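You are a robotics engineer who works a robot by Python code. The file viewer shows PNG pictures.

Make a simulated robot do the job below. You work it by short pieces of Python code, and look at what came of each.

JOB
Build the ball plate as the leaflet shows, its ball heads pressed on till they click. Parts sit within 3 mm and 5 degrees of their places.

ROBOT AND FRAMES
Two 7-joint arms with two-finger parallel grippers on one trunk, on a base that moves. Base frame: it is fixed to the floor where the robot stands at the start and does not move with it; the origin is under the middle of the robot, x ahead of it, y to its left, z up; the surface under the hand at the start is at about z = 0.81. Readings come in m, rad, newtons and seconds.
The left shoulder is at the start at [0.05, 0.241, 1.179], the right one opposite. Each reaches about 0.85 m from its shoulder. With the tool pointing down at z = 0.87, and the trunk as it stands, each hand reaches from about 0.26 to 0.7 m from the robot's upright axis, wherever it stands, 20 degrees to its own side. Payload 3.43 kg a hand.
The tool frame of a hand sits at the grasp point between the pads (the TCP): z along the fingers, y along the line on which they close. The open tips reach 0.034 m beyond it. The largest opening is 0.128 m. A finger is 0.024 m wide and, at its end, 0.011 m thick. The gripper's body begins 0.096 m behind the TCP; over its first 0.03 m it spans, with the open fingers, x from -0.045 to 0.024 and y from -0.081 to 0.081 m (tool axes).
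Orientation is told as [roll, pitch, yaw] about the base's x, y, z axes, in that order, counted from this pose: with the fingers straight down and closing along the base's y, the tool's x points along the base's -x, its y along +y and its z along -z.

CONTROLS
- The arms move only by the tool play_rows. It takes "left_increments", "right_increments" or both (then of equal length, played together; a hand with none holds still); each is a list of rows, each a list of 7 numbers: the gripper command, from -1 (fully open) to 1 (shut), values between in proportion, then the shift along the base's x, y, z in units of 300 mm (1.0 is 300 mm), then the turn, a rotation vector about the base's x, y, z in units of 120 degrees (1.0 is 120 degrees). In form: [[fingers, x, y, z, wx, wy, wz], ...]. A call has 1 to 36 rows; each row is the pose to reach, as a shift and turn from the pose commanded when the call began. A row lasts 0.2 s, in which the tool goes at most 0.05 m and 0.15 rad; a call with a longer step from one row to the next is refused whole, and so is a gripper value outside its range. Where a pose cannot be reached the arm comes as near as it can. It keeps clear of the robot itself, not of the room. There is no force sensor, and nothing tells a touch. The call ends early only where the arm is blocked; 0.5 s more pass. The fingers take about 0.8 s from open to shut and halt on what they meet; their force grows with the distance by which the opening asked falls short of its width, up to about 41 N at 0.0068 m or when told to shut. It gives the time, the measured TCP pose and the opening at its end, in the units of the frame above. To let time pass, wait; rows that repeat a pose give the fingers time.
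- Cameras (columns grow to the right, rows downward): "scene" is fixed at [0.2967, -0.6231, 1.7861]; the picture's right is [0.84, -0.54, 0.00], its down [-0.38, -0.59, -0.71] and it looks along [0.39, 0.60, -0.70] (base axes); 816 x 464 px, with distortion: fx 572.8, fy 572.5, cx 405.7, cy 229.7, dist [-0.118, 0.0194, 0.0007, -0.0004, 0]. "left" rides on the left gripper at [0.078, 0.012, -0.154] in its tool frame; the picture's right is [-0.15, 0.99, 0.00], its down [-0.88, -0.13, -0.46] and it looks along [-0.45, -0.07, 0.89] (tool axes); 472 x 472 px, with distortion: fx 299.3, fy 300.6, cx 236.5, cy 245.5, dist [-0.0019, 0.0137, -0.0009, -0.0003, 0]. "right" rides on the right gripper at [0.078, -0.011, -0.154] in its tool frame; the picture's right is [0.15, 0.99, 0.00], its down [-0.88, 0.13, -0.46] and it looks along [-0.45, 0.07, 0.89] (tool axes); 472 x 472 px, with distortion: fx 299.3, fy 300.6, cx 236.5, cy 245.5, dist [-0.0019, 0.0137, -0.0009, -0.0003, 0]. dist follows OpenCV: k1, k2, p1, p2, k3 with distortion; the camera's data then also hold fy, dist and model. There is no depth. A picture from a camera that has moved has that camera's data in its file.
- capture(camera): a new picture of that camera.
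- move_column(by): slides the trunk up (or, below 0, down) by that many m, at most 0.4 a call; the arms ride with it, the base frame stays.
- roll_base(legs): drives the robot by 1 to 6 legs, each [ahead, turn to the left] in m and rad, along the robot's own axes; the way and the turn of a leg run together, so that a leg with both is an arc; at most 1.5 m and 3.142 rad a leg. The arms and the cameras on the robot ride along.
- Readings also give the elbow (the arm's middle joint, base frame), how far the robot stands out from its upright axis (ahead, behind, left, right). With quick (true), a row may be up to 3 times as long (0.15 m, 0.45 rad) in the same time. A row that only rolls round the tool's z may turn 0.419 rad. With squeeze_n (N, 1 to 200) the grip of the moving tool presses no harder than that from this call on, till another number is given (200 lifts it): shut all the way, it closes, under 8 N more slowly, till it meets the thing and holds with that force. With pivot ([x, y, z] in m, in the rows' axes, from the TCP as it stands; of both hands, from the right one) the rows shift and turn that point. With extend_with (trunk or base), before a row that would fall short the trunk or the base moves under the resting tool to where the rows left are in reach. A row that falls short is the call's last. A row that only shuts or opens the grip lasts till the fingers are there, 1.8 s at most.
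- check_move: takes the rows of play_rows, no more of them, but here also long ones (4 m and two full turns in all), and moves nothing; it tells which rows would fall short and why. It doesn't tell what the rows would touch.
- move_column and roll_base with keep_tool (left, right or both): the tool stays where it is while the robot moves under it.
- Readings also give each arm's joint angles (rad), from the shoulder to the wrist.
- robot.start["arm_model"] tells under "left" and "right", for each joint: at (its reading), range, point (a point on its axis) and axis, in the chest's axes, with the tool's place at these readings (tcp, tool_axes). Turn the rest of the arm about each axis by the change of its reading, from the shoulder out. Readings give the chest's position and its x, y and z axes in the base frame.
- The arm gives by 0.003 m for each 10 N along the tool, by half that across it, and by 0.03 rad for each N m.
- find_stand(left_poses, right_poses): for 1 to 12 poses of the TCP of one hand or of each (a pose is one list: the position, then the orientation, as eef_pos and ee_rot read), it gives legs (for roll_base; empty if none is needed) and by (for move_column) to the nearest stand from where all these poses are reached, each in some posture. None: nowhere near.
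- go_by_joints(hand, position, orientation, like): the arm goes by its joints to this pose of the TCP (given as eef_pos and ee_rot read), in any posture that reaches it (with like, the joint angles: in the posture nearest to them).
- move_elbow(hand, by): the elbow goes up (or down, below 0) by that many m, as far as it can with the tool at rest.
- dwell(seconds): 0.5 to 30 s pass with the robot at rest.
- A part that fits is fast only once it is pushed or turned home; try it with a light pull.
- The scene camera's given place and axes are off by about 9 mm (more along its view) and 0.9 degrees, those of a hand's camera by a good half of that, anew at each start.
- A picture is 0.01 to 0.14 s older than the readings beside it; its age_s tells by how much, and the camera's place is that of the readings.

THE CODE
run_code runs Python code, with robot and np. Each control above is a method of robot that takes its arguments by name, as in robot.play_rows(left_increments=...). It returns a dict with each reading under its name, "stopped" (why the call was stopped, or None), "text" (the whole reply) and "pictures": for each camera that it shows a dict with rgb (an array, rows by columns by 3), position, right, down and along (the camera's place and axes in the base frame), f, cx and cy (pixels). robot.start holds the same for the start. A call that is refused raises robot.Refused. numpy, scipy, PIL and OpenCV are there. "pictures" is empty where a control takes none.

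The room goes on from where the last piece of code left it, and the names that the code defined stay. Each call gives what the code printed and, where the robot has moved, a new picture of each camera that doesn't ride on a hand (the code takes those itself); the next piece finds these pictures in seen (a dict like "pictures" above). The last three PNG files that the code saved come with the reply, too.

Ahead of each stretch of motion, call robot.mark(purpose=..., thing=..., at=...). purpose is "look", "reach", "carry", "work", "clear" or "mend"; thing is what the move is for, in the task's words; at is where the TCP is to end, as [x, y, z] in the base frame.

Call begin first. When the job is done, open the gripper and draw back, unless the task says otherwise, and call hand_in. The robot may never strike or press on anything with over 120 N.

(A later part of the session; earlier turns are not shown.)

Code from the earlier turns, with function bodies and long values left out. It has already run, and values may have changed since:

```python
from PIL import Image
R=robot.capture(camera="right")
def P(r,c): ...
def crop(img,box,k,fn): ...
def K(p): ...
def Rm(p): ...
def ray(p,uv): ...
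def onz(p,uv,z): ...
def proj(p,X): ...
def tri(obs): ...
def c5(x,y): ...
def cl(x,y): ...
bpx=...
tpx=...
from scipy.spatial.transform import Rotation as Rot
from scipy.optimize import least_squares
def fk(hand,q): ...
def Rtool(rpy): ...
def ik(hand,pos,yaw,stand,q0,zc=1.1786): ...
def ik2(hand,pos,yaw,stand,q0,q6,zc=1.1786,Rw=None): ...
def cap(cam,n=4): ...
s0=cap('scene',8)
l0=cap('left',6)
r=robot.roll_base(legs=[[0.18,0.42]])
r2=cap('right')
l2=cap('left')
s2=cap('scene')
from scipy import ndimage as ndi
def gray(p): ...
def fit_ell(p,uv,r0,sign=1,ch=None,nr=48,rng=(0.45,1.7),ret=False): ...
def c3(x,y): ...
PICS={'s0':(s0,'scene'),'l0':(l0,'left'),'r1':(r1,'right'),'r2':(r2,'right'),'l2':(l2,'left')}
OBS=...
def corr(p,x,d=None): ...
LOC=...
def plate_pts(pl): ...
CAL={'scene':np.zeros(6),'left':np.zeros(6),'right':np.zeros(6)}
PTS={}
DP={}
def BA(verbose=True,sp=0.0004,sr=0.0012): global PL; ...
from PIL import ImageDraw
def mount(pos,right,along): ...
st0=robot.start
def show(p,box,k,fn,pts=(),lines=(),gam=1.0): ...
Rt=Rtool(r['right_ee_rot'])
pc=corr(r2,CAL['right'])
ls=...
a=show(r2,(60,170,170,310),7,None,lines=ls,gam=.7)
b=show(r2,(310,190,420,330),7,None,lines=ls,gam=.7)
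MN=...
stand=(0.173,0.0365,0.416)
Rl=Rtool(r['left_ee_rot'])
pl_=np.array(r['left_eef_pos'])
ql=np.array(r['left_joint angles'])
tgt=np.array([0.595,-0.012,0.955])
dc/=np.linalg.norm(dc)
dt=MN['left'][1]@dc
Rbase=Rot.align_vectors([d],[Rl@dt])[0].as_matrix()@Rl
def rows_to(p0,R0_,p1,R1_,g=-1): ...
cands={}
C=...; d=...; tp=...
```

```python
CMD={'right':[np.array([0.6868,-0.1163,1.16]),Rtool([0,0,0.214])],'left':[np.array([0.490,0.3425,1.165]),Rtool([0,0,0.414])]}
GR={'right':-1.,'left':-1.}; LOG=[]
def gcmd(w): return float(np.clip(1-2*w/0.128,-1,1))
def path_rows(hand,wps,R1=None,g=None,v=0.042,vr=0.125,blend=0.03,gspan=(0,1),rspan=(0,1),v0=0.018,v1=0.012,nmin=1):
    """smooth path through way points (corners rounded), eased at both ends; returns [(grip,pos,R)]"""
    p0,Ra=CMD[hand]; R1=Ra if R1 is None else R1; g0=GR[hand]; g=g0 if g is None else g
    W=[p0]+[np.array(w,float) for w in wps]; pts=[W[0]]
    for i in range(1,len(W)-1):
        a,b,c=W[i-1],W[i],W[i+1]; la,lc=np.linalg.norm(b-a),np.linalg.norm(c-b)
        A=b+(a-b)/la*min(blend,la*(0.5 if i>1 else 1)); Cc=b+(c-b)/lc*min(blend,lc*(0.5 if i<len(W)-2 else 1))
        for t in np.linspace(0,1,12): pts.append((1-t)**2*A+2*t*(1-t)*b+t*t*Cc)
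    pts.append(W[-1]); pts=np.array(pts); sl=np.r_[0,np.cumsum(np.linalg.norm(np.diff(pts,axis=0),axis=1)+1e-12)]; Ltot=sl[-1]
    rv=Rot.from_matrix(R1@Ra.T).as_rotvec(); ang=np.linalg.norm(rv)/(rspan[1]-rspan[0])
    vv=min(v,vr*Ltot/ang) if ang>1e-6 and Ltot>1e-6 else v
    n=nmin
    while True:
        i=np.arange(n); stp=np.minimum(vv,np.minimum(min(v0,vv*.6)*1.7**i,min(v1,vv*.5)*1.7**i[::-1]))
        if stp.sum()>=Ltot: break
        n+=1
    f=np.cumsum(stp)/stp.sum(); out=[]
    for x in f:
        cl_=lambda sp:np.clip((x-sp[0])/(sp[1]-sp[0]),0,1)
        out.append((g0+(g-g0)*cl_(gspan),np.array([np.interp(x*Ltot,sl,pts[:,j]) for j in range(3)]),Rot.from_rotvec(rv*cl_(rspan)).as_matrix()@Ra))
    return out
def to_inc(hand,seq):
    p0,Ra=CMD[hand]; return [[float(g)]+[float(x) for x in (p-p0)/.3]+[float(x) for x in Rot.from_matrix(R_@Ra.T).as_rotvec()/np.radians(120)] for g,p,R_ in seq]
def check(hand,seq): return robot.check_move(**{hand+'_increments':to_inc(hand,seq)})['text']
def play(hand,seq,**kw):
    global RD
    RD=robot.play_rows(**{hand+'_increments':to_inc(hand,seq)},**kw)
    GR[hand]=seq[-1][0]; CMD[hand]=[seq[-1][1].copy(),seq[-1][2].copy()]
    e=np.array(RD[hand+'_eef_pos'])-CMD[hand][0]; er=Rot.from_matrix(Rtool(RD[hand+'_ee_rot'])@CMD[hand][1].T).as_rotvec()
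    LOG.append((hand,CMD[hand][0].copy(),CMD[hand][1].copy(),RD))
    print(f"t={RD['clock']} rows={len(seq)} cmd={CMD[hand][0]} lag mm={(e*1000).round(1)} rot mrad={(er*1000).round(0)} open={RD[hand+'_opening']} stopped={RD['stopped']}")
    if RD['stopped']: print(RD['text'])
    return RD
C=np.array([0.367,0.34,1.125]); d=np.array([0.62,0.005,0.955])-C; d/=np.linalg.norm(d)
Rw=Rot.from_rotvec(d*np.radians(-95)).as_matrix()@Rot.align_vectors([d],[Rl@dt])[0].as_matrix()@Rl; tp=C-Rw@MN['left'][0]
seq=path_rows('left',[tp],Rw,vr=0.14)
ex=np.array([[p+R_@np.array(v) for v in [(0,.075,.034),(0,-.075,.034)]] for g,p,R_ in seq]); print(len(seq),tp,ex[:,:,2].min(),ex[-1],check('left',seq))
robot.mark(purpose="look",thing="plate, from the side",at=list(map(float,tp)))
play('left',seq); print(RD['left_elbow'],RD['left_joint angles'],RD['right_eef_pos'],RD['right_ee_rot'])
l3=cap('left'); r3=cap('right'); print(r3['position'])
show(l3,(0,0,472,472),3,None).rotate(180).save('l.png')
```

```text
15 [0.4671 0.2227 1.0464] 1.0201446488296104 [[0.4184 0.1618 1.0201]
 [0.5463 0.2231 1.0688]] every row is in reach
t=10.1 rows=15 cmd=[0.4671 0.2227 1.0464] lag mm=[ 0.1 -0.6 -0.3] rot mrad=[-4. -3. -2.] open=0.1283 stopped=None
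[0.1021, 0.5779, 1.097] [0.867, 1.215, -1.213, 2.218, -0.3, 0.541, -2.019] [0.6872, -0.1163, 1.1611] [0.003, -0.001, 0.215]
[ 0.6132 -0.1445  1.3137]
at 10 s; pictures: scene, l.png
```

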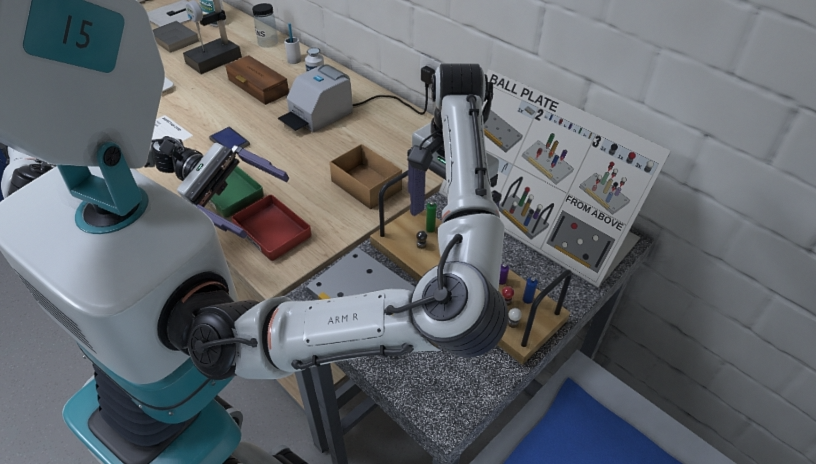

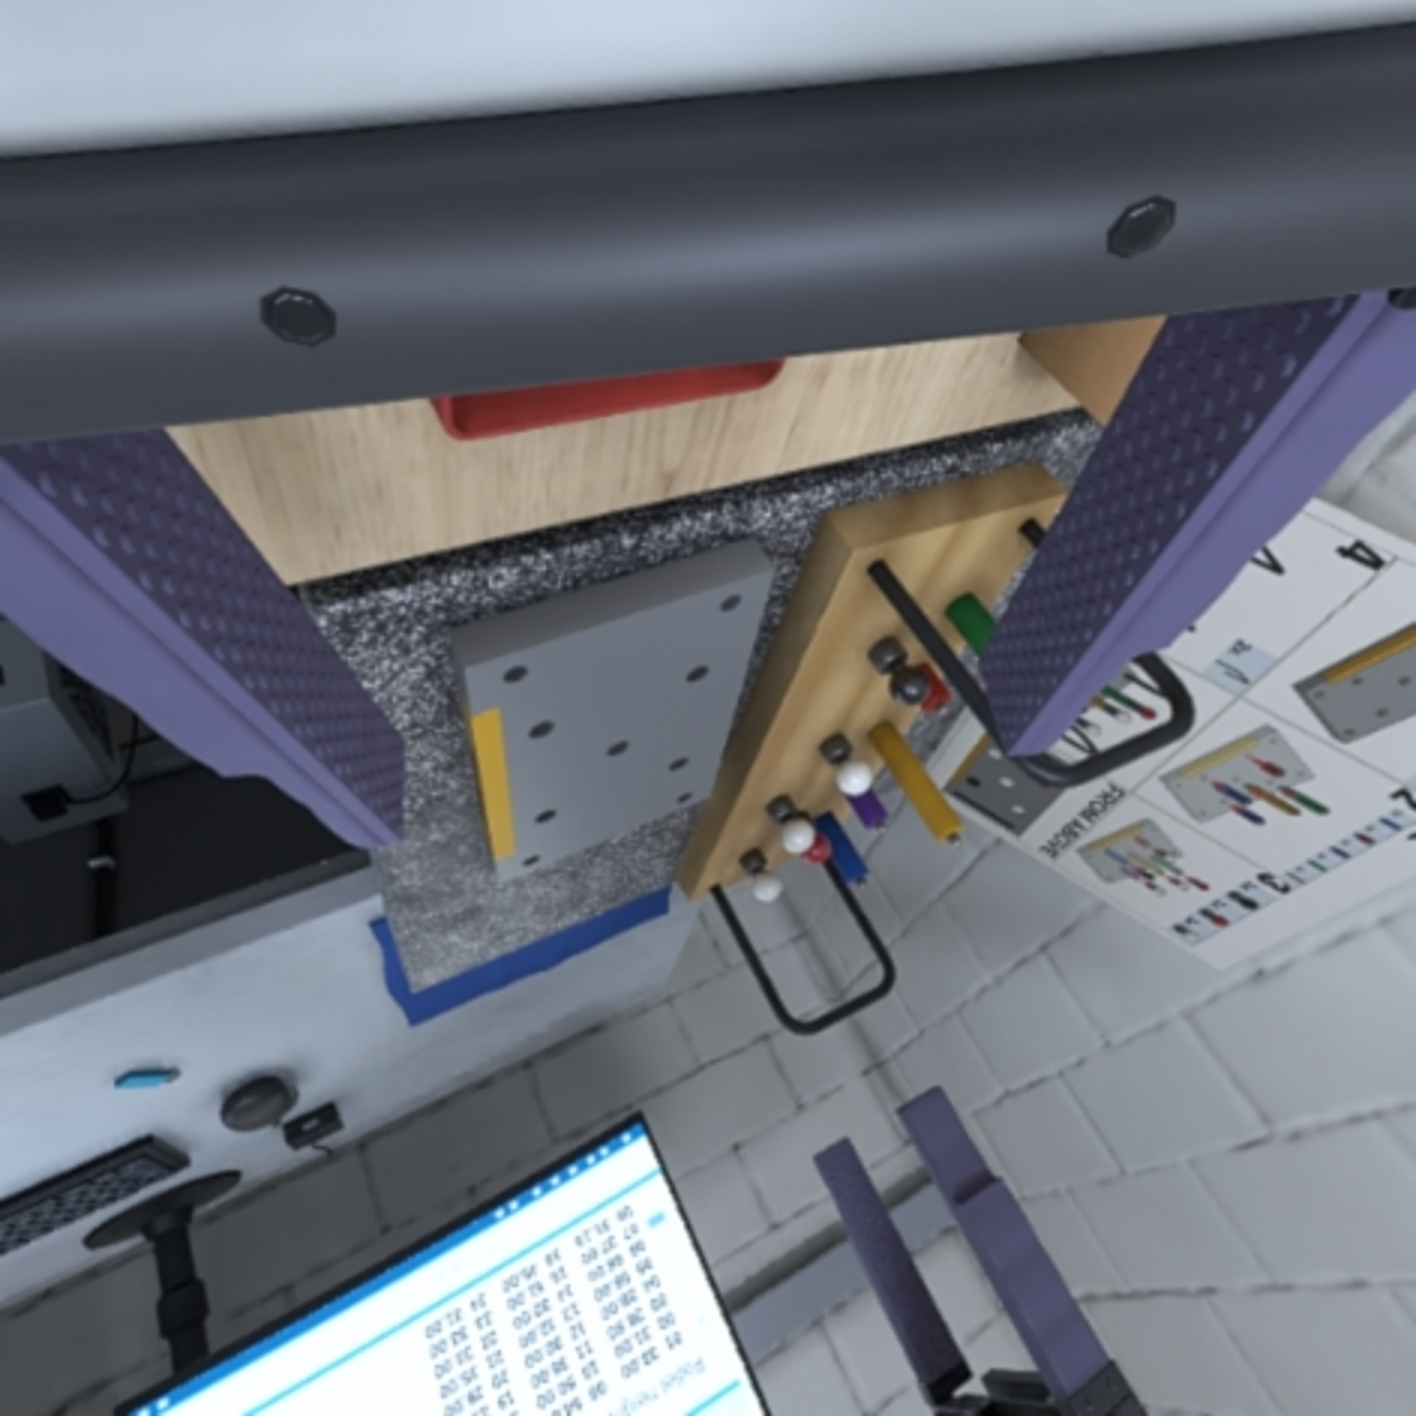

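```python
l3=cap('left',12); PICS['l3']=(l3,'left')
def u3(x,y): return np.array(c3(1415-x,1415-y))
h3=dict(FL=(515,674),BL=(730,602),red=(541,730),green=(697,673),yellow=(618,748),purple=(679,765),blue=(545,816),BR=(685,798),FR=(531,862))
def fit_hole(p,X,rad,sign=1,n=40,w=2.0,ch=None):
    """shift of the predicted outline of a level circle that fits the picture's edges best"""
    g=gray(p) if ch is None else ch(p['img']); th=np.arange(n)*2*np.pi/n
    U=proj(p,X+rad*np.c_[np.cos(th),np.sin(th),0*th]); c=proj(p,X)[0]
    T_=np.roll(U,-1,0)-np.roll(U,1,0); N=np.c_[T_[:,1],-T_[:,0]]; N/=np.linalg.norm(N,axis=1,keepdims=True); N*=np.sign(((U-c)*N).sum(1))[:,None]
    def sc(s):
        a=U+s+0.6*N; b=U+s-0.6*N
        return -sign*(ndi.map_coordinates(g,[a[:,1],a[:,0]],order=3,prefilter=False)-ndi.map_coordinates(g,[b[:,1],b[:,0]],order=3,prefilter=False)).mean()
    G=[np.array([a,b]) for a in np.arange(-w,w+.1,.5) for b in np.arange(-w,w+.1,.5)]; s0_=min(G,key=sc)
    from scipy.optimize import minimize
    s1=minimize(sc,s0_,method='Nelder-Mead',options=dict(xatol=.01,fatol=1e-4,initial_simplex=s0_+np.array([[0,0],[.3,0],[0,.3]])))
    return c+s1.x,-s1.fun
pc=corr(l3,CAL['left']); HR={k:(0.006 if v[2] else 0.005) for k,v in LOC.items()}
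for k in h3:
    c,sc=fit_hole(pc,PTS[k],HR[k],w=4); print(k,c,u3(*h3[k]),proj(pc,PTS[k])[0],sc); OBS.append(('l3',k,c,0.15))
for k,v in dict(w1=(854,777),w2=(797,836),w3=(766,887)).items(): OBS.append(('l3','ball_'+k,fit_ell(l3,u3(*v),5.3,sign=-1),.25))
OBS.append(('s0','ball_w3',np.array(c5(*tpx['w3'])),.4))
OBS=[o for o in OBS if not(o[1] in('ball_w1','ball_w2','ball_w3','ball_hr') and o[0] in('r2','s0'))]
red=lambda im:im[...,0]-im[...,1]*1.3
for k,v in dict(w2=(616,635),w1=(765,699)).items(): OBS.append(('r2','ball_'+k,fit_ell(r2,c3(*v),9,sign=-1,ch=lambda im:im[...,2]),.2))
OBS.append(('r2','ball_hr',fit_ell(r2,c3(507,685),8.5,sign=-1,ch=red),.3))
for k in ('w1','w2','w3'): OBS.append(('s0','ball_'+k,fit_ell(s0,c5(*tpx[k]),6,sign=-1),.25))
OBS.append(('s0','ball_hr',fit_ell(s0,c5(*tpx['hr']),6,sign=-1,ch=red),.35))
EXTRA=[lambda cal,pl,pts:(pl[4:]-[.05,.095,.04,.045])/0.00015]
BA()
show(l3,(140,150,260,300),10,'l.png',gam=.8)
```

```text
FL [299.6705 246.6968] [299.6667 246.6667] [299.1648 243.1888] 33.15141677856445
BL [227.9231 270.4147] [228.     270.6667] [227.7419 267.2695] 27.576669692993164
red [291.009  228.1713] [291. 228.] [290.6294 225.0804] 31.747909545898438
green [238.9801 246.8244] [239. 247.] [238.9139 243.8882] 30.538522720336914
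yellow [265.5536 221.8673] [265.3333 222.    ] [265.4807 219.0906] 28.372655868530273
purple [245.3204 216.7043] [245.     216.3333] [245.3607 214.2962] 27.56111717224121
blue [289.5934 199.3232] [289.6667 199.3333] [289.557  196.6085] 35.70595169067383
BR [243.3289 205.5539] [243.     205.3333] [243.3851 203.2798] 21.88827133178711
FR [294.3901 184.5763] [294.3333 184.    ] [294.5119 182.006 ] 33.74871063232422
cost 10.966933450661791 n 166
scene [ -4.0789   5.1113 -10.7466 -16.6978  -9.7459 -13.2348] +- [3.9 3.8 2.3 3.4 3.4 2.1]
left [-1.3035 -1.6693  4.5847  0.1206  7.333  -0.0677] +- [0.9 1.2 2.  1.7 1.7 1.9]
right [ 0.3099  3.6038  2.2447 -5.7391  1.3344  4.1416] +- [1.5 1.5 1.9 3.1 2.4 2.1]
plate [ 0.5912 -0.0162  0.9232  0.2884  0.05    0.095   0.04    0.045 ] +- [1.7898 0.806  1.5587 1.8878 0.085  0.1185 0.0751 0.0801]
ball_hr [ 0.7979 -0.1672  0.9556] [2.1 1.1 2.1]
ball_w1 [ 0.7644 -0.0594  0.9566] [1.9 0.9 1.6]
ball_w2 [ 0.7583 -0.1299  0.9556] [2.  1.  1.6]
ball_w3 [ 0.7765 -0.2142  0.9564] [2.  1.1 1.6]
stud_b [ 0.8369 -0.1856  0.9877] [2.5 1.3 2.6]
stud_g [0.7832 0.0699 1.0014] [5.6 6.9 9.5]
stud_p [ 0.8233 -0.1222  0.9726] [2.7 1.3 3.2]
stud_r [0.7962 0.0056 0.9565] [3.5 2.9 5.6]
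stud_y [ 0.81   -0.0581  1.0187] [3.1 1.8 3.9]
s0 rms 0.1 max 0.37 
l0 rms 0.05 max 0.1 [ 0.  -0.1  0.1 -0.7 -0.3 -0.2]
r1 rms 0.05 max 0.09 [ 0.   0.1  0.   0.3 -0.1  0.1]
r2 rms 0.05 max 0.17 [ 0.1 -0.  -0.  -0.2 -0.2 -0.2]
l2 rms 0.07 max 0.08 [-0.1  0.1 -0.1  0.7  0.6  0. ]
l3 rms 0.08 max 0.23 [ 0.   0.   0.  -0.2  0.2 -0. ]
at 10 s; pictures: l.png
```

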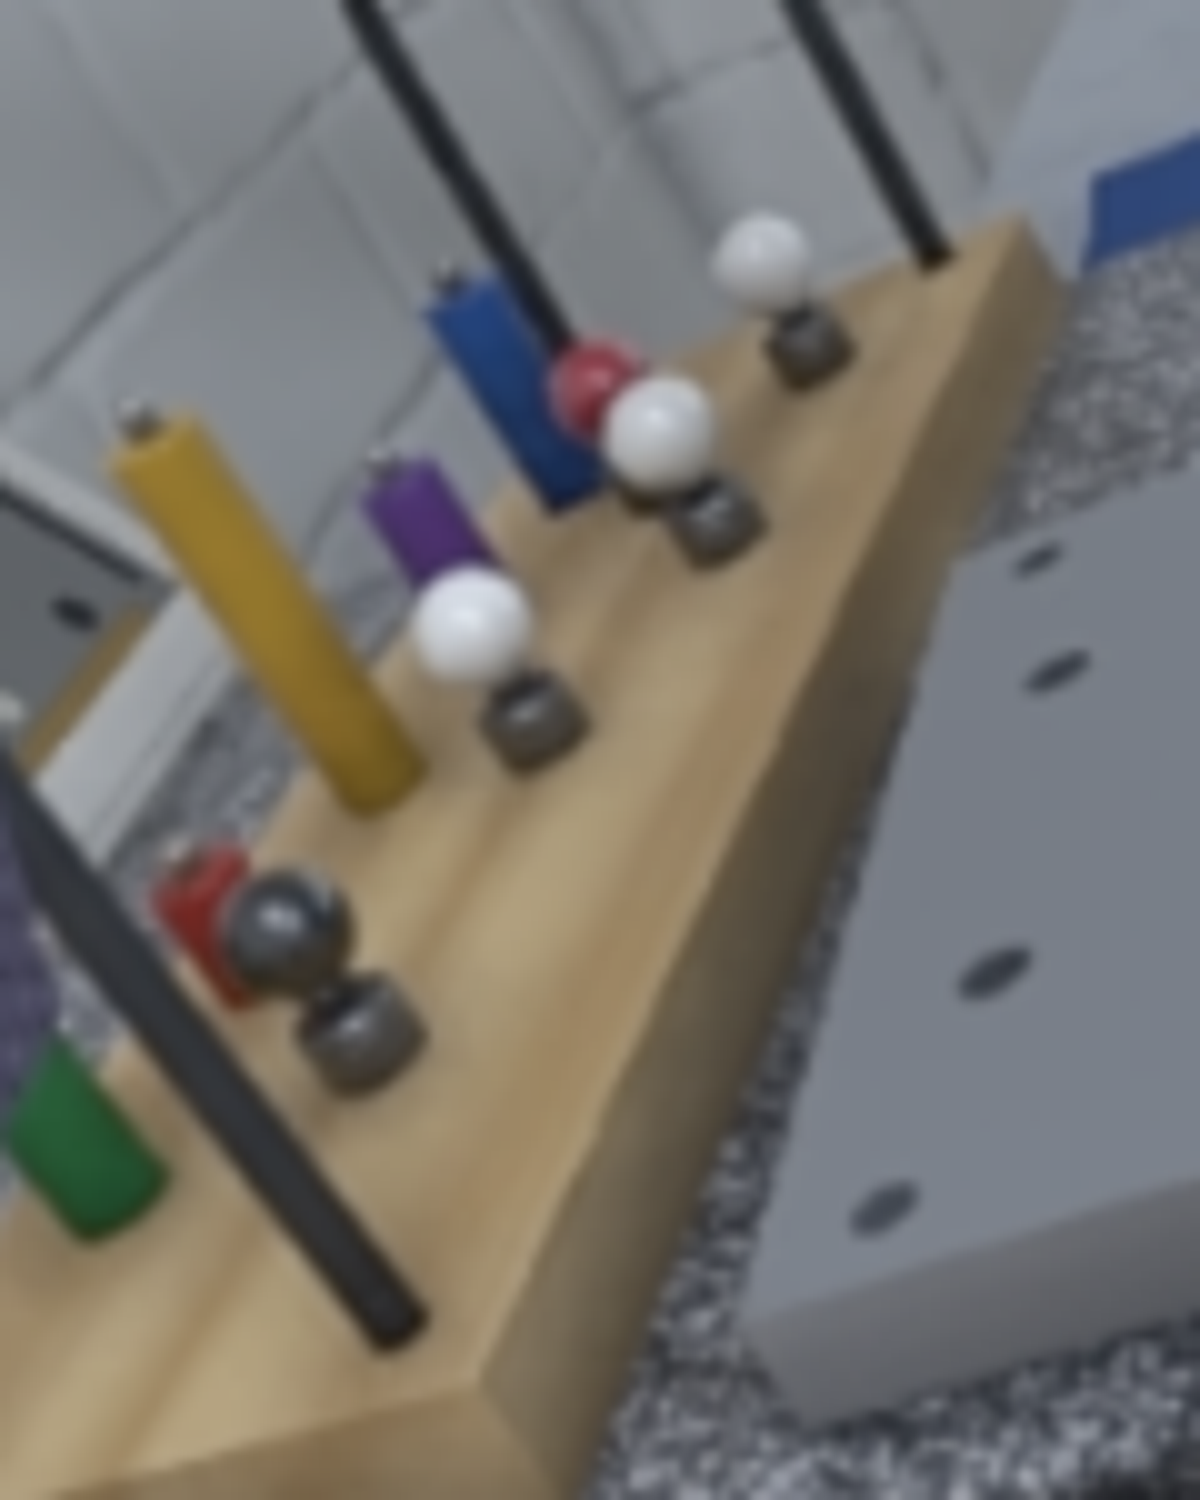

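```python
def unit(v): v=np.array(v,float); return v/np.linalg.norm(v)
def basis(a):
    u=unit(np.cross(a,[0,1.,0.01])); return u,np.cross(a,u)
def c_sph(cam,c,r_,n=48):
    d=c-cam; D=np.linalg.norm(d); d=d/D; u,v=basis(d); th=np.arange(n)*2*np.pi/n; N=np.outer(np.cos(th),u)+np.outer(np.sin(th),v)
    return c-d*r_*r_/D+N*r_*np.sqrt(1-(r_/D)**2),N
def c_cyl(cam,b,a,r_,h,ns=14,top='all',base=True,sides=(0.06,0.94)):
    w=cam-b; w=w-a*(w@a); D=np.linalg.norm(w); u=w/D; v=np.cross(a,u); t0=np.arccos(min(r_/D,1)); X=[];N=[]
    for sg in (1,-1):
        n=u*np.cos(t0)+sg*v*np.sin(t0)
        for t in np.linspace(*sides,ns): X.append(b+a*h*t+n*r_); N.append(n)
    if base:
        for t in np.linspace(-1,1,15)*t0*.9: n=u*np.cos(t)+v*np.sin(t); X.append(b+n*r_); N.append(n)
    if top:
        for t in np.pi+np.linspace(-1,1,15)*(np.pi-t0)*.9: n=u*np.cos(t)+v*np.sin(t); X.append(b+a*h+n*r_); N.append(n)
    return np.array(X),np.array(N)
def sd_prim(Q,pr):
    if pr[0]=='s': return np.linalg.norm(Q-pr[1],axis=-1)-pr[2]
    if pr[0]=='c':
        w=Q-pr[1]; t=w@pr[2]; return np.maximum(np.linalg.norm(w-t[...,None]*pr[2],axis=-1)-pr[3],np.maximum(-t,t-pr[4]))
    if pr[0]=='b': return (np.abs((Q-pr[1])@pr[2])-pr[3]).max(-1)
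def vis(cam,X,prims,m=0.0015,back=False):
    if not prims: return np.ones(len(X),bool)
    t=np.linspace(0.15,1.0,260); Q=cam+(X-cam)[:,None,:]*t[None,:,None]
    return np.all([sd_prim(Q,pr).min(1)>m for pr in prims],0)
def finger_prims(tp,Rt,op):
    return [('b',tp+Rt@np.array([0,sg*(op/2+t/2),zc]),Rt,np.array([.0128,t/2,hz])) for sg in (1,-1) for t,zc,hz in ((0.014,0.012,0.023),(0.026,-0.055,0.048))]+[('b',tp+Rt@np.array([-.01,0,-.126]),Rt,np.array([.036,.083,.031]))]
def edges(p,X,N,w=2.5,ch=None,sign=0):
    U=proj(p,X); n=proj(p,X+N*1e-4)-U
    # image normal of the outline: perpendicular to its tangent
    d=X-p['position']; d/=np.linalg.norm(d,axis=1,keepdims=True)
    T_=np.cross(N,d) if N.shape[1]==3 and not hasattr(N,'tan') else None
    return U,n
def meas(p,X,N,Tn,w,ch=None,sign=0):
    U=proj(p,X); t=proj(p,X+Tn*1e-4)-U; n=np.c_[t[:,1],-t[:,0]]; n/=np.linalg.norm(n,axis=1,keepdims=True); n*=np.sign(((proj(p,X+N*1e-4)-U)*n).sum(1))[:,None]
    s_=np.arange(-w-1,w+1.01,.1); Q=U[:,None]+s_[None,:,None]*n[:,None]
    if 'spl' not in p: p['spl']=[ndi.spline_filter(p['img'][...,c],3) for c in range(3)]
    V=np.stack([ndi.map_coordinates(p['spl'][c],[Q[...,1],Q[...,0]],order=3,prefilter=False,mode='nearest') for c in range(3)],-1)
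    if ch is not None: V=ch(V)[...,None]
    G=ndi.gaussian_filter1d(V,4,axis=1,order=1)*10
    G=np.linalg.norm(G,axis=-1) if sign==0 else sign*G[...,0]
    G=G[:,10:-10]; s_=s_[10:-10]; i=(G*np.exp(-.5*(s_/(w*1.2))**2)).argmax(1)
    ii=i.copy()
    for _ in range(10):
        a=np.arange(len(i)); up=G[a,np.minimum(ii+1,len(s_)-1)]>G[a,ii]; dn=G[a,np.maximum(ii-1,0)]>G[a,ii]; ii=ii+up-(dn&~up)
    g=G[np.arange(len(i)),ii]; ok=(ii>0)&(ii<len(s_)-1)&(g>3)&(U>2).all(1)&(U[:,0]<p['img'].shape[1]-3)&(U[:,1]<p['img'].shape[0]-3)
    return U+n*s_[ii][:,None],n,g,ok
def o_sph(cam,c,r_):
    X,N=c_sph(cam,c,r_); return X,N,np.cross(N,unit(c-cam))
def o_cyl(cam,b,a,r_,h,ns=14,top=True,base=True,sides=(.06,.94)):
    X,N=c_cyl(cam,b,a,r_,h,ns,top,base,sides); Tn=np.cross(a,N); Tn[:2*ns]=a; return X,N,Tn
def cat(*os_): return tuple(np.concatenate([o[i] for o in os_]) for i in range(3))
def fit(model,x0,views,prior=None,ws=(3,2,1.5,1.2),ch=None,sign=0,own=None):
    """model(x,cam)->(X,N,T); views: [(picture, occluders)]"""
    x=np.array(x0,float)
    for w in ws:
        M=[]
        for p,pr in views:
            X,N,Tn=model(x,p['position']); E,n,g,ok=meas(p,X,N,Tn,w,ch,sign); ok&=vis(p['position'],X,pr)
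            if own: ok&=own(x,p['position'],X)
            M.append((E,n,np.clip(g/12,0,1)*ok))
        def f(x):
            r_=[(((proj(p,model(x,p['position'])[0])-E)*n).sum(1)*wt)/0.3 for (p,pr),(E,n,wt) in zip(views,M)]
            if prior: r_.append(np.atleast_1d(prior(x)))
            return np.concatenate(r_)
        res=least_squares(f,x,x_scale=1e-3,loss='cauchy',f_scale=1.2); x=res.x
    info=[(int((wt>0).sum()),round(float(np.median(np.abs(((proj(p,model(x,p['position'])[0])-E)*n).sum(1)[wt>0]))),2) if (wt>0).any() else None) for (p,pr),(E,n,wt) in zip(views,M)]
    return x,info,M
Z=np.array([0,0,1.])
def V(k): return corr(PICS[k][0],CAL[PICS[k][1]],DP.get(k))
POST={k:np.array([PTS['stud_'+k][0],PTS['stud_'+k][1],0.926,h,0.009]) for k,h in dict(b=.055,p=.04,y=.085,r=.025,g=.07).items()}
HEAD={k:PTS['ball_'+k].copy() for k in ('hr','w1','w2','w3')}; HEAD['hb']=tri([(V('s0'),c5(*tpx['hb'])),(V('l3'),(140+28.3-.5,150+93.3-.5))])[0]
def world(skip=()):
    pr=[]
    for k,v in POST.items():
        if k not in skip: pr+= [('c',v[:3],Z,v[4],v[3])]
        pr+=[('s',v[:3]+Z*(v[3]+.004),.004)] if k+'_stud' not in skip else []
    for k,v in HEAD.items():
        if k not in skip: pr+=[('s',v,.011)]
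        if k+'_sock' not in skip: pr+=[('c',v-Z*.03,Z,.0095,.013)]
    return pr
def tool_of(p,hand):
    Rt=Rm(p)@MN[hand][1].T; return p['position']-Rt@MN[hand][0],Rt
fr=finger_prims(*tool_of(r2,'right'),0.128); fl=finger_prims(*tool_of(l3,'left'),0.128)
vs={k:V(k) for k in ('s0','r2','l3')}; occ={'s0':[],'r2':fr,'l3':fl}
for k in POST:
    x,info,M=fit(lambda x,cam:o_cyl(cam,x[:3],Z,x[4],x[3]),POST[k],[(vs[v],occ[v]+world([k])) for v in vs]); POST[k]=x; print(k,x,info)
for k in HEAD:
    x,info,M=fit(lambda x,cam:o_sph(cam,x[:3],x[3]),np.r_[HEAD[k],.011],[(vs[v],occ[v]+world([k,k+'_sock'])) for v in vs]); HEAD[k]=x[:3]; print(k,x,info)
for k in HEAD:
    x,info,M=fit(lambda x,cam:o_cyl(cam,x[:3],Z,x[4],x[3],ns=6,top=False),np.r_[HEAD[k]-Z*.03,.012,.0095],[(vs[v],occ[v]+world([k+'_sock'])) for v in vs],prior=lambda x:(x[3]-.012)/1e-4); print(k,'socket',x,info)
```

```text
b [ 0.8361 -0.1854  0.9277  0.054   0.0094] [(53, 0.11), (54, 0.11), (39, 0.21)]
p [ 0.8227 -0.122   0.9275  0.0387  0.0095] [(54, 0.1), (58, 0.11), (27, 0.11)]
y [ 0.8093 -0.0586  0.9271  0.083   0.0095] [(50, 0.16), (50, 0.36), (52, 0.11)]
r [0.7955 0.0051 0.9276 0.0244 0.0094] [(53, 0.09), (56, 0.21), (30, 0.1)]
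g [0.7821 0.0687 0.9276 0.0697 0.0095] [(52, 0.1), (27, 0.2), (21, 0.02)]
hr [ 0.7981 -0.1673  0.9546  0.0114] [(46, 0.21), (46, 0.28), (31, 0.36)]
w1 [ 0.7647 -0.0592  0.9559  0.0112] [(48, 0.1), (48, 0.19), (45, 0.19)]
w2 [ 0.7584 -0.1299  0.9555  0.0113] [(46, 0.09), (48, 0.1), (48, 0.11)]
w3 [ 0.7772 -0.2137  0.9552  0.0113] [(43, 0.09), (15, 0.02), (36, 0.15)]
hb [0.7403 0.0396 0.9552 0.0108] [(43, 0.11), (0, None), (45, 0.18)]
hr socket [ 0.7977 -0.1673  0.9278  0.012   0.0098] [(26, 0.19), (23, 0.13), (9, 0.17)]
w1 socket [ 0.7651 -0.0595  0.9274  0.012   0.0096] [(24, 0.21), (17, 0.18), (27, 0.06)]
w2 socket [ 0.7583 -0.13    0.9274  0.012   0.0096] [(26, 0.11), (16, 0.1), (27, 0.1)]
w3 socket [ 0.7767 -0.2136  0.9273  0.012   0.0092] [(22, 0.12), (14, 0.08), (27, 0.1)]
hb socket [0.7405 0.0396 0.9275 0.012  0.0095] [(25, 0.15), (11, 0.15), (27, 0.08)]
at 10 s; pictures: none, as the robot has not moved
```

```python
def handle_curve(x,n=(16,7,12)):
    """x: cx,cy,ztop(centre line),yaw,half span,corner radius,rod radius,leg length below top"""
    hs,cr,Lg=x[4],x[5],x[7]; pts=[];tn=[]
    for t in np.linspace(-Lg,-cr,n[0]): pts.append((-hs,t));tn.append((0,1))
    for a in np.linspace(0,np.pi/2,n[1])[1:-1]: pts.append((-hs+cr-cr*np.cos(a),-cr+cr*np.sin(a)));tn.append((np.sin(a),np.cos(a)))
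    for t in np.linspace(-hs+cr,0,n[2]//2,endpoint=False): pts.append((t,0));tn.append((1,0))
    pts=np.array(pts);tn=np.array(tn); pts=np.r_[pts,(pts*[-1,1])[::-1]]; tn=np.r_[tn,(tn*[1,-1])[::-1]]
    Rh=Rot.from_euler('z',x[3]).as_matrix()
    if len(x)>8: Rh=Rh@Rot.from_rotvec([x[8],x[9],0]).as_matrix()
    return x[:3]+np.c_[pts[:,0],0*pts[:,0],pts[:,1]]@Rh.T, np.c_[tn[:,0],0*tn[:,0],tn[:,1]]@Rh.T
def o_handle(x,cam):
    Cc,Tn=handle_curve(x); N=np.cross(Tn,Cc-cam); N/=np.linalg.norm(N,axis=1,keepdims=True)
    return np.r_[Cc+N*x[6],Cc-N*x[6]],np.r_[N,-N],np.r_[Tn,Tn]
HAN={}
for k,(a,b) in dict(L=('h1a','h1b'),R=('h2a','h2b')).items():
    A=onz(vs['s0'],c5(*bpx[a]),0.9275)[0]; B=onz(vs['s0'],c5(*bpx[b]),0.9275)[0]; c=(A+B)/2
    best=None
    for h in (.11,.12,.13):
        x0=np.r_[c[:2],0.9275+h,np.arctan2(*(B-A)[1::-1]),.05,.015,.0042,h-.005,0,0]
        x,info,M=fit(o_handle,x0,[(vs[v],occ[v]+world()) for v in vs],prior=lambda x:[(x[2]-x[7]-0.9325)/1e-4,x[8]/.05,x[9]/.05],ws=(5,3,2,1.5,1.2),ch=lambda im:im.mean(-1),sign=1)
        print(k,h,x,info)
        sc=sum(i[0]*(1-min(i[1] or 1,1)) for i in info)
        if best is None or sc>best[0]: best=(sc,x)
    HAN[k]=best[1]
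def hl(x,p): return [proj(p,handle_curve(x)[0])]
tpl,Rtl=tool_of(l0,'left')
prof=lambda p,tp,Rt,op:[proj(p,[tp+Rt@np.array([xx,sg*(op/2+t),z]) for t,z in [(0,-.096),(0,.034),(.011,.034),(.014,-.011),(.026,-.011),(.026,-.096)]]) for sg in(1,-1) for xx in (.012,-.012)]
show(vs['s0'],(170,100,270,235),8,'s.png',lines=prof(vs['s0'],tpl,Rtl,.128),gam=.7)
tpr,Rtr=tool_of(r2,'right')
show(vs['l3'],(50,0,260,200),6,'l.png',lines=prof(vs['l3'],tpr,Rtr,.128)+hl(HAN['R'],vs['l3']),gam=.7)
tpl2,Rtl2=tool_of(l2,'left')
show(corr(s2,CAL['scene']),(170,30,290,155),8,'z.png',lines=prof(vs['s0'],tpl2,Rtl2,.128),gam=.7)
```

```text
L 0.11 [ 0.7358  0.1183  1.0352  0.2072  0.0499  0.0002  0.0045  0.1027 -0.0025 -0.0007] [(87, 0.11), (38, 0.1), (36, 0.07)]
L 0.12 [ 0.7357  0.1181  1.055   0.2067  0.0498  0.0201  0.0045  0.1225 -0.0011 -0.0011] [(106, 0.1), (39, 0.1), (67, 0.1)]
L 0.13 [ 0.7357  0.1181  1.055   0.2066  0.0498  0.0201  0.0045  0.1225 -0.0014 -0.0009] [(106, 0.1), (39, 0.1), (67, 0.09)]
R 0.11 [ 0.8139 -0.2495  1.0549  0.2089  0.0498  0.0197  0.0044  0.1224 -0.0011  0.0002] [(105, 0.11), (25, 0.16), (100, 0.09)]
R 0.12 [ 0.8139 -0.2495  1.0549  0.209   0.0498  0.0197  0.0044  0.1224 -0.0012  0.0002] [(105, 0.11), (25, 0.11), (100, 0.1)]
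R 0.13 [ 0.8139 -0.2495  1.0549  0.209   0.0498  0.0197  0.0044  0.1224 -0.0011  0.0003] [(105, 0.11), (25, 0.11), (100, 0.1)]
at 10 s; pictures: s.png, l.png, z.png
```

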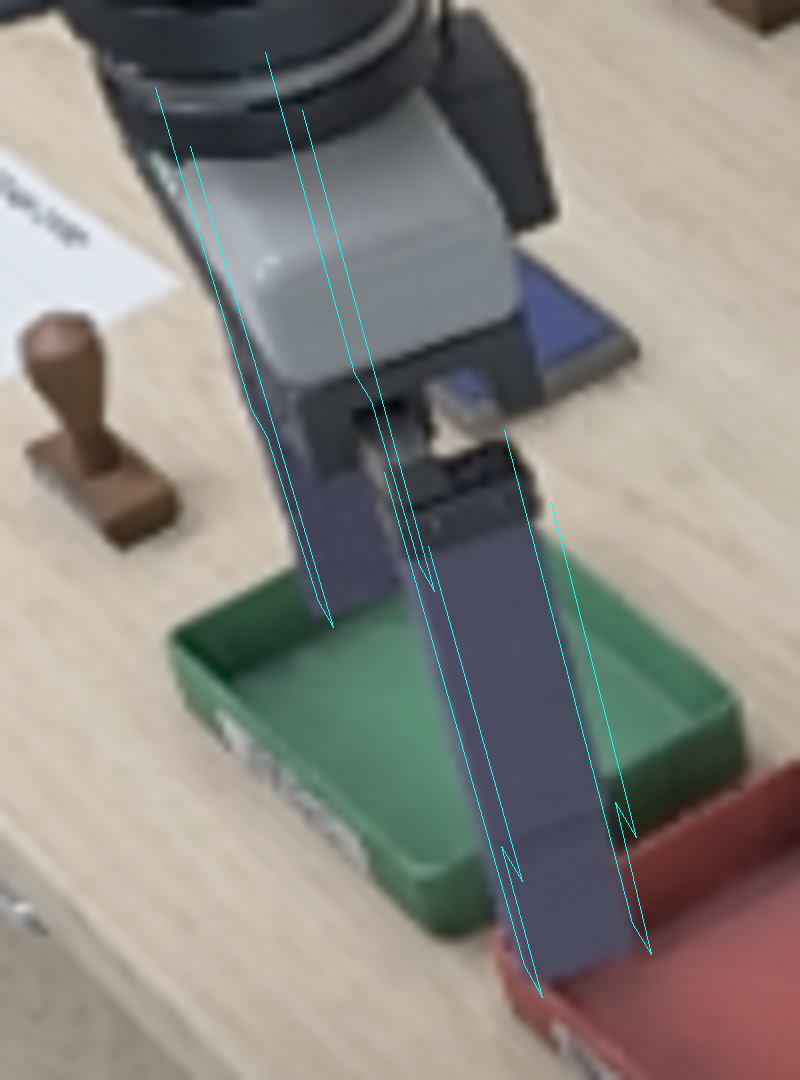

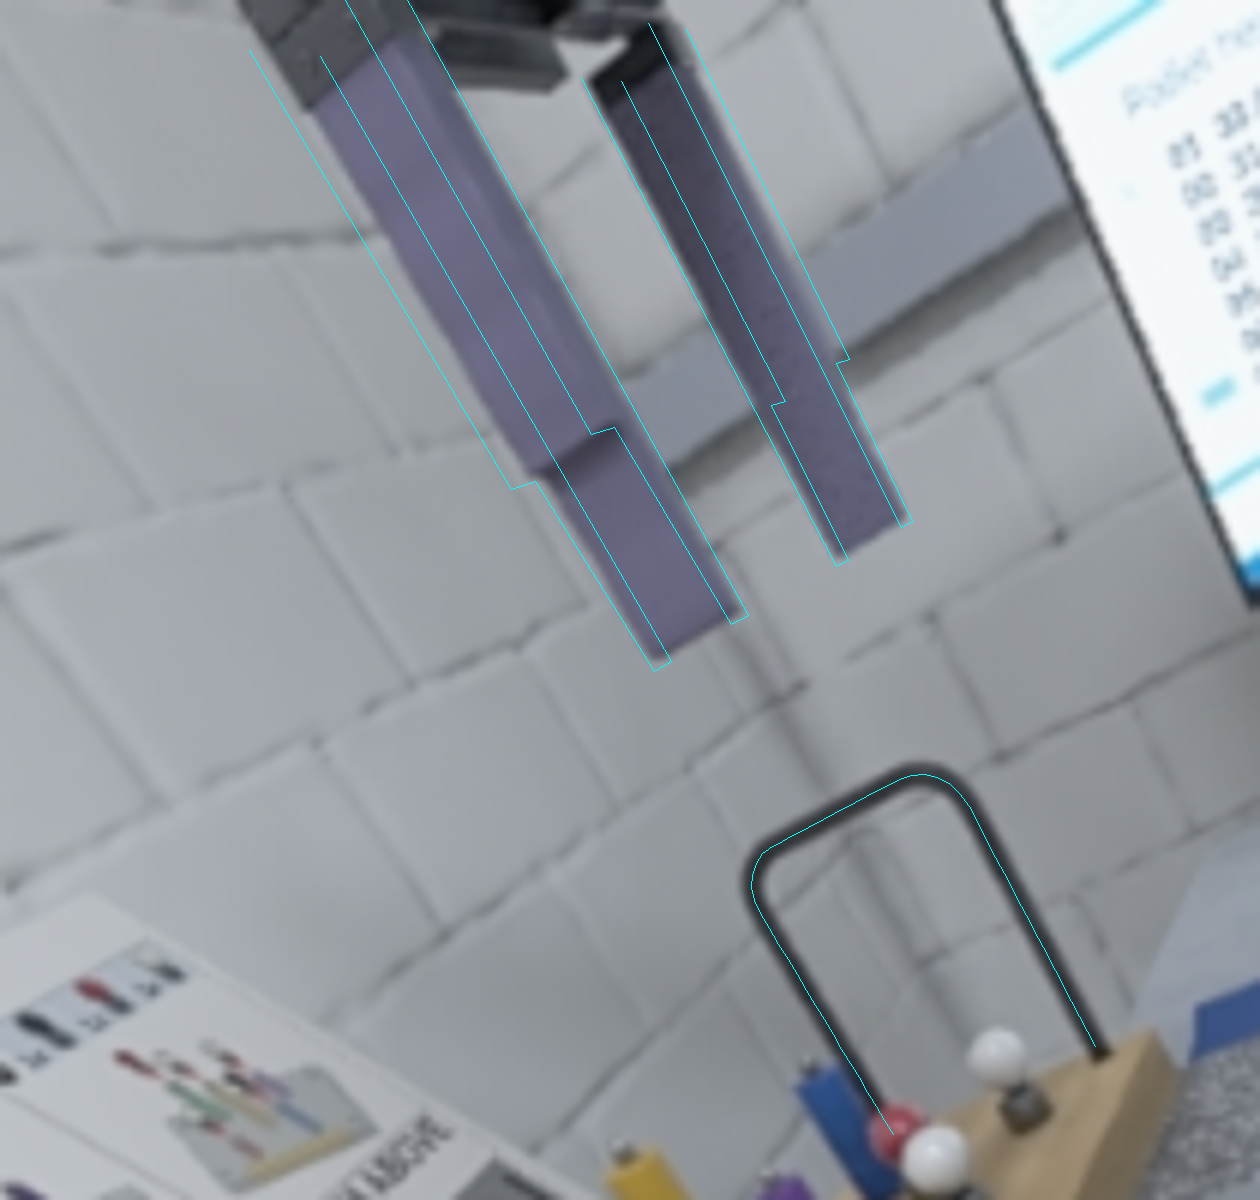

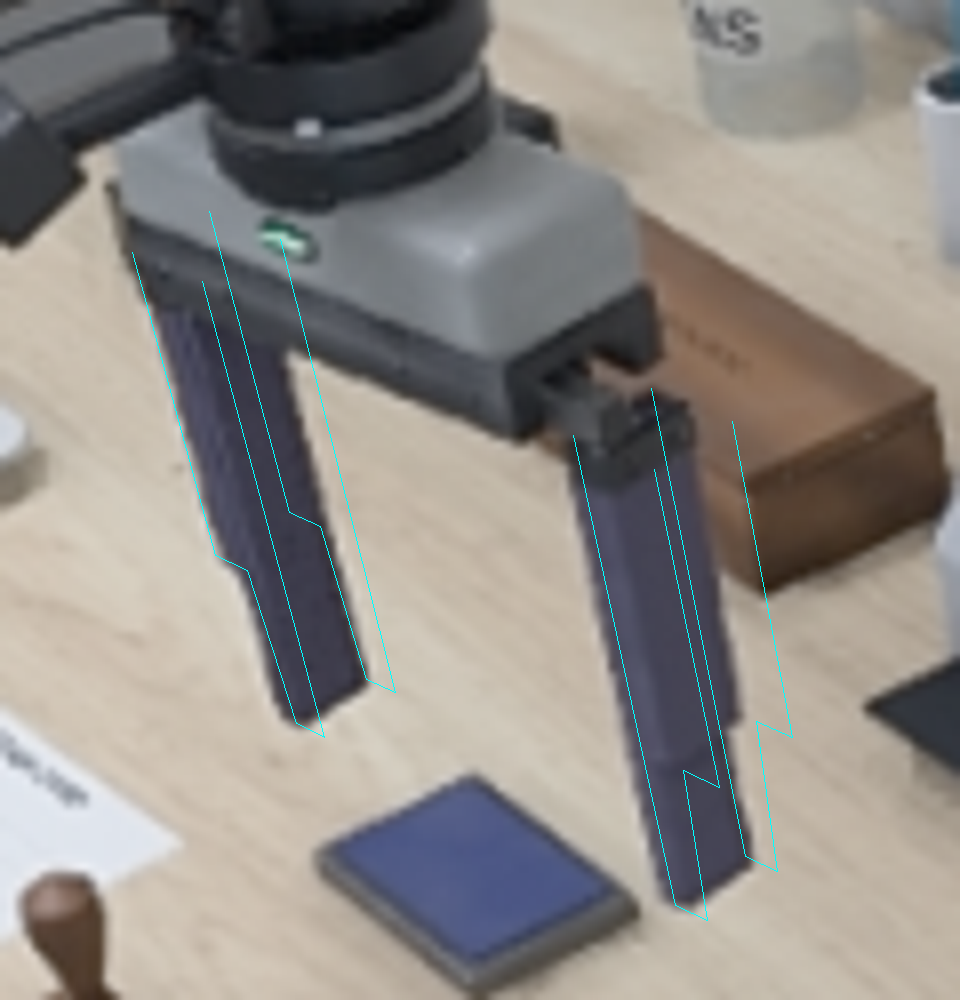

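```python
YAW=0.22; RT=Rtool([0,0,YAW]); ZB=0.9275
b=POST['b']; pre=np.array([b[0],b[1],1.035])
seq=path_rows('right',[pre+[0,0,0.05],pre],RT,g=gcmd(0.036),gspan=(0,0.7),blend=0.04)
print(check('right',seq))
robot.mark(purpose="reach",thing="blue post",at=[b[0],b[1],ZB+0.018+0.034])
play('right',seq); print(RD['right_joint angles'],RD['chest position'])
r4=cap('right',8); l4=cap('left',6)
print(tool_of(r4,'right')[0])
show(r4,(0,0,472,400),3,'r.png',gam=.8); show(l4,(110,90,320,300),6,'l.png',gam=.8)
```

```text
every row is in reach
t=12.2 rows=8 cmd=[ 0.8361 -0.1854  1.035 ] lag mm=[-0.2  0.2 -1.4] rot mrad=[ 5. -1.  1.] open=0.0358 stopped=None
[2.093, 0.972, -2.119, 1.176, 1.878, -1.583, 0.316] [0.1733, 0.0353, 1.1741]
[ 0.8359 -0.1843  1.0345]
at 12 s; pictures: scene, r.png, l.png
```

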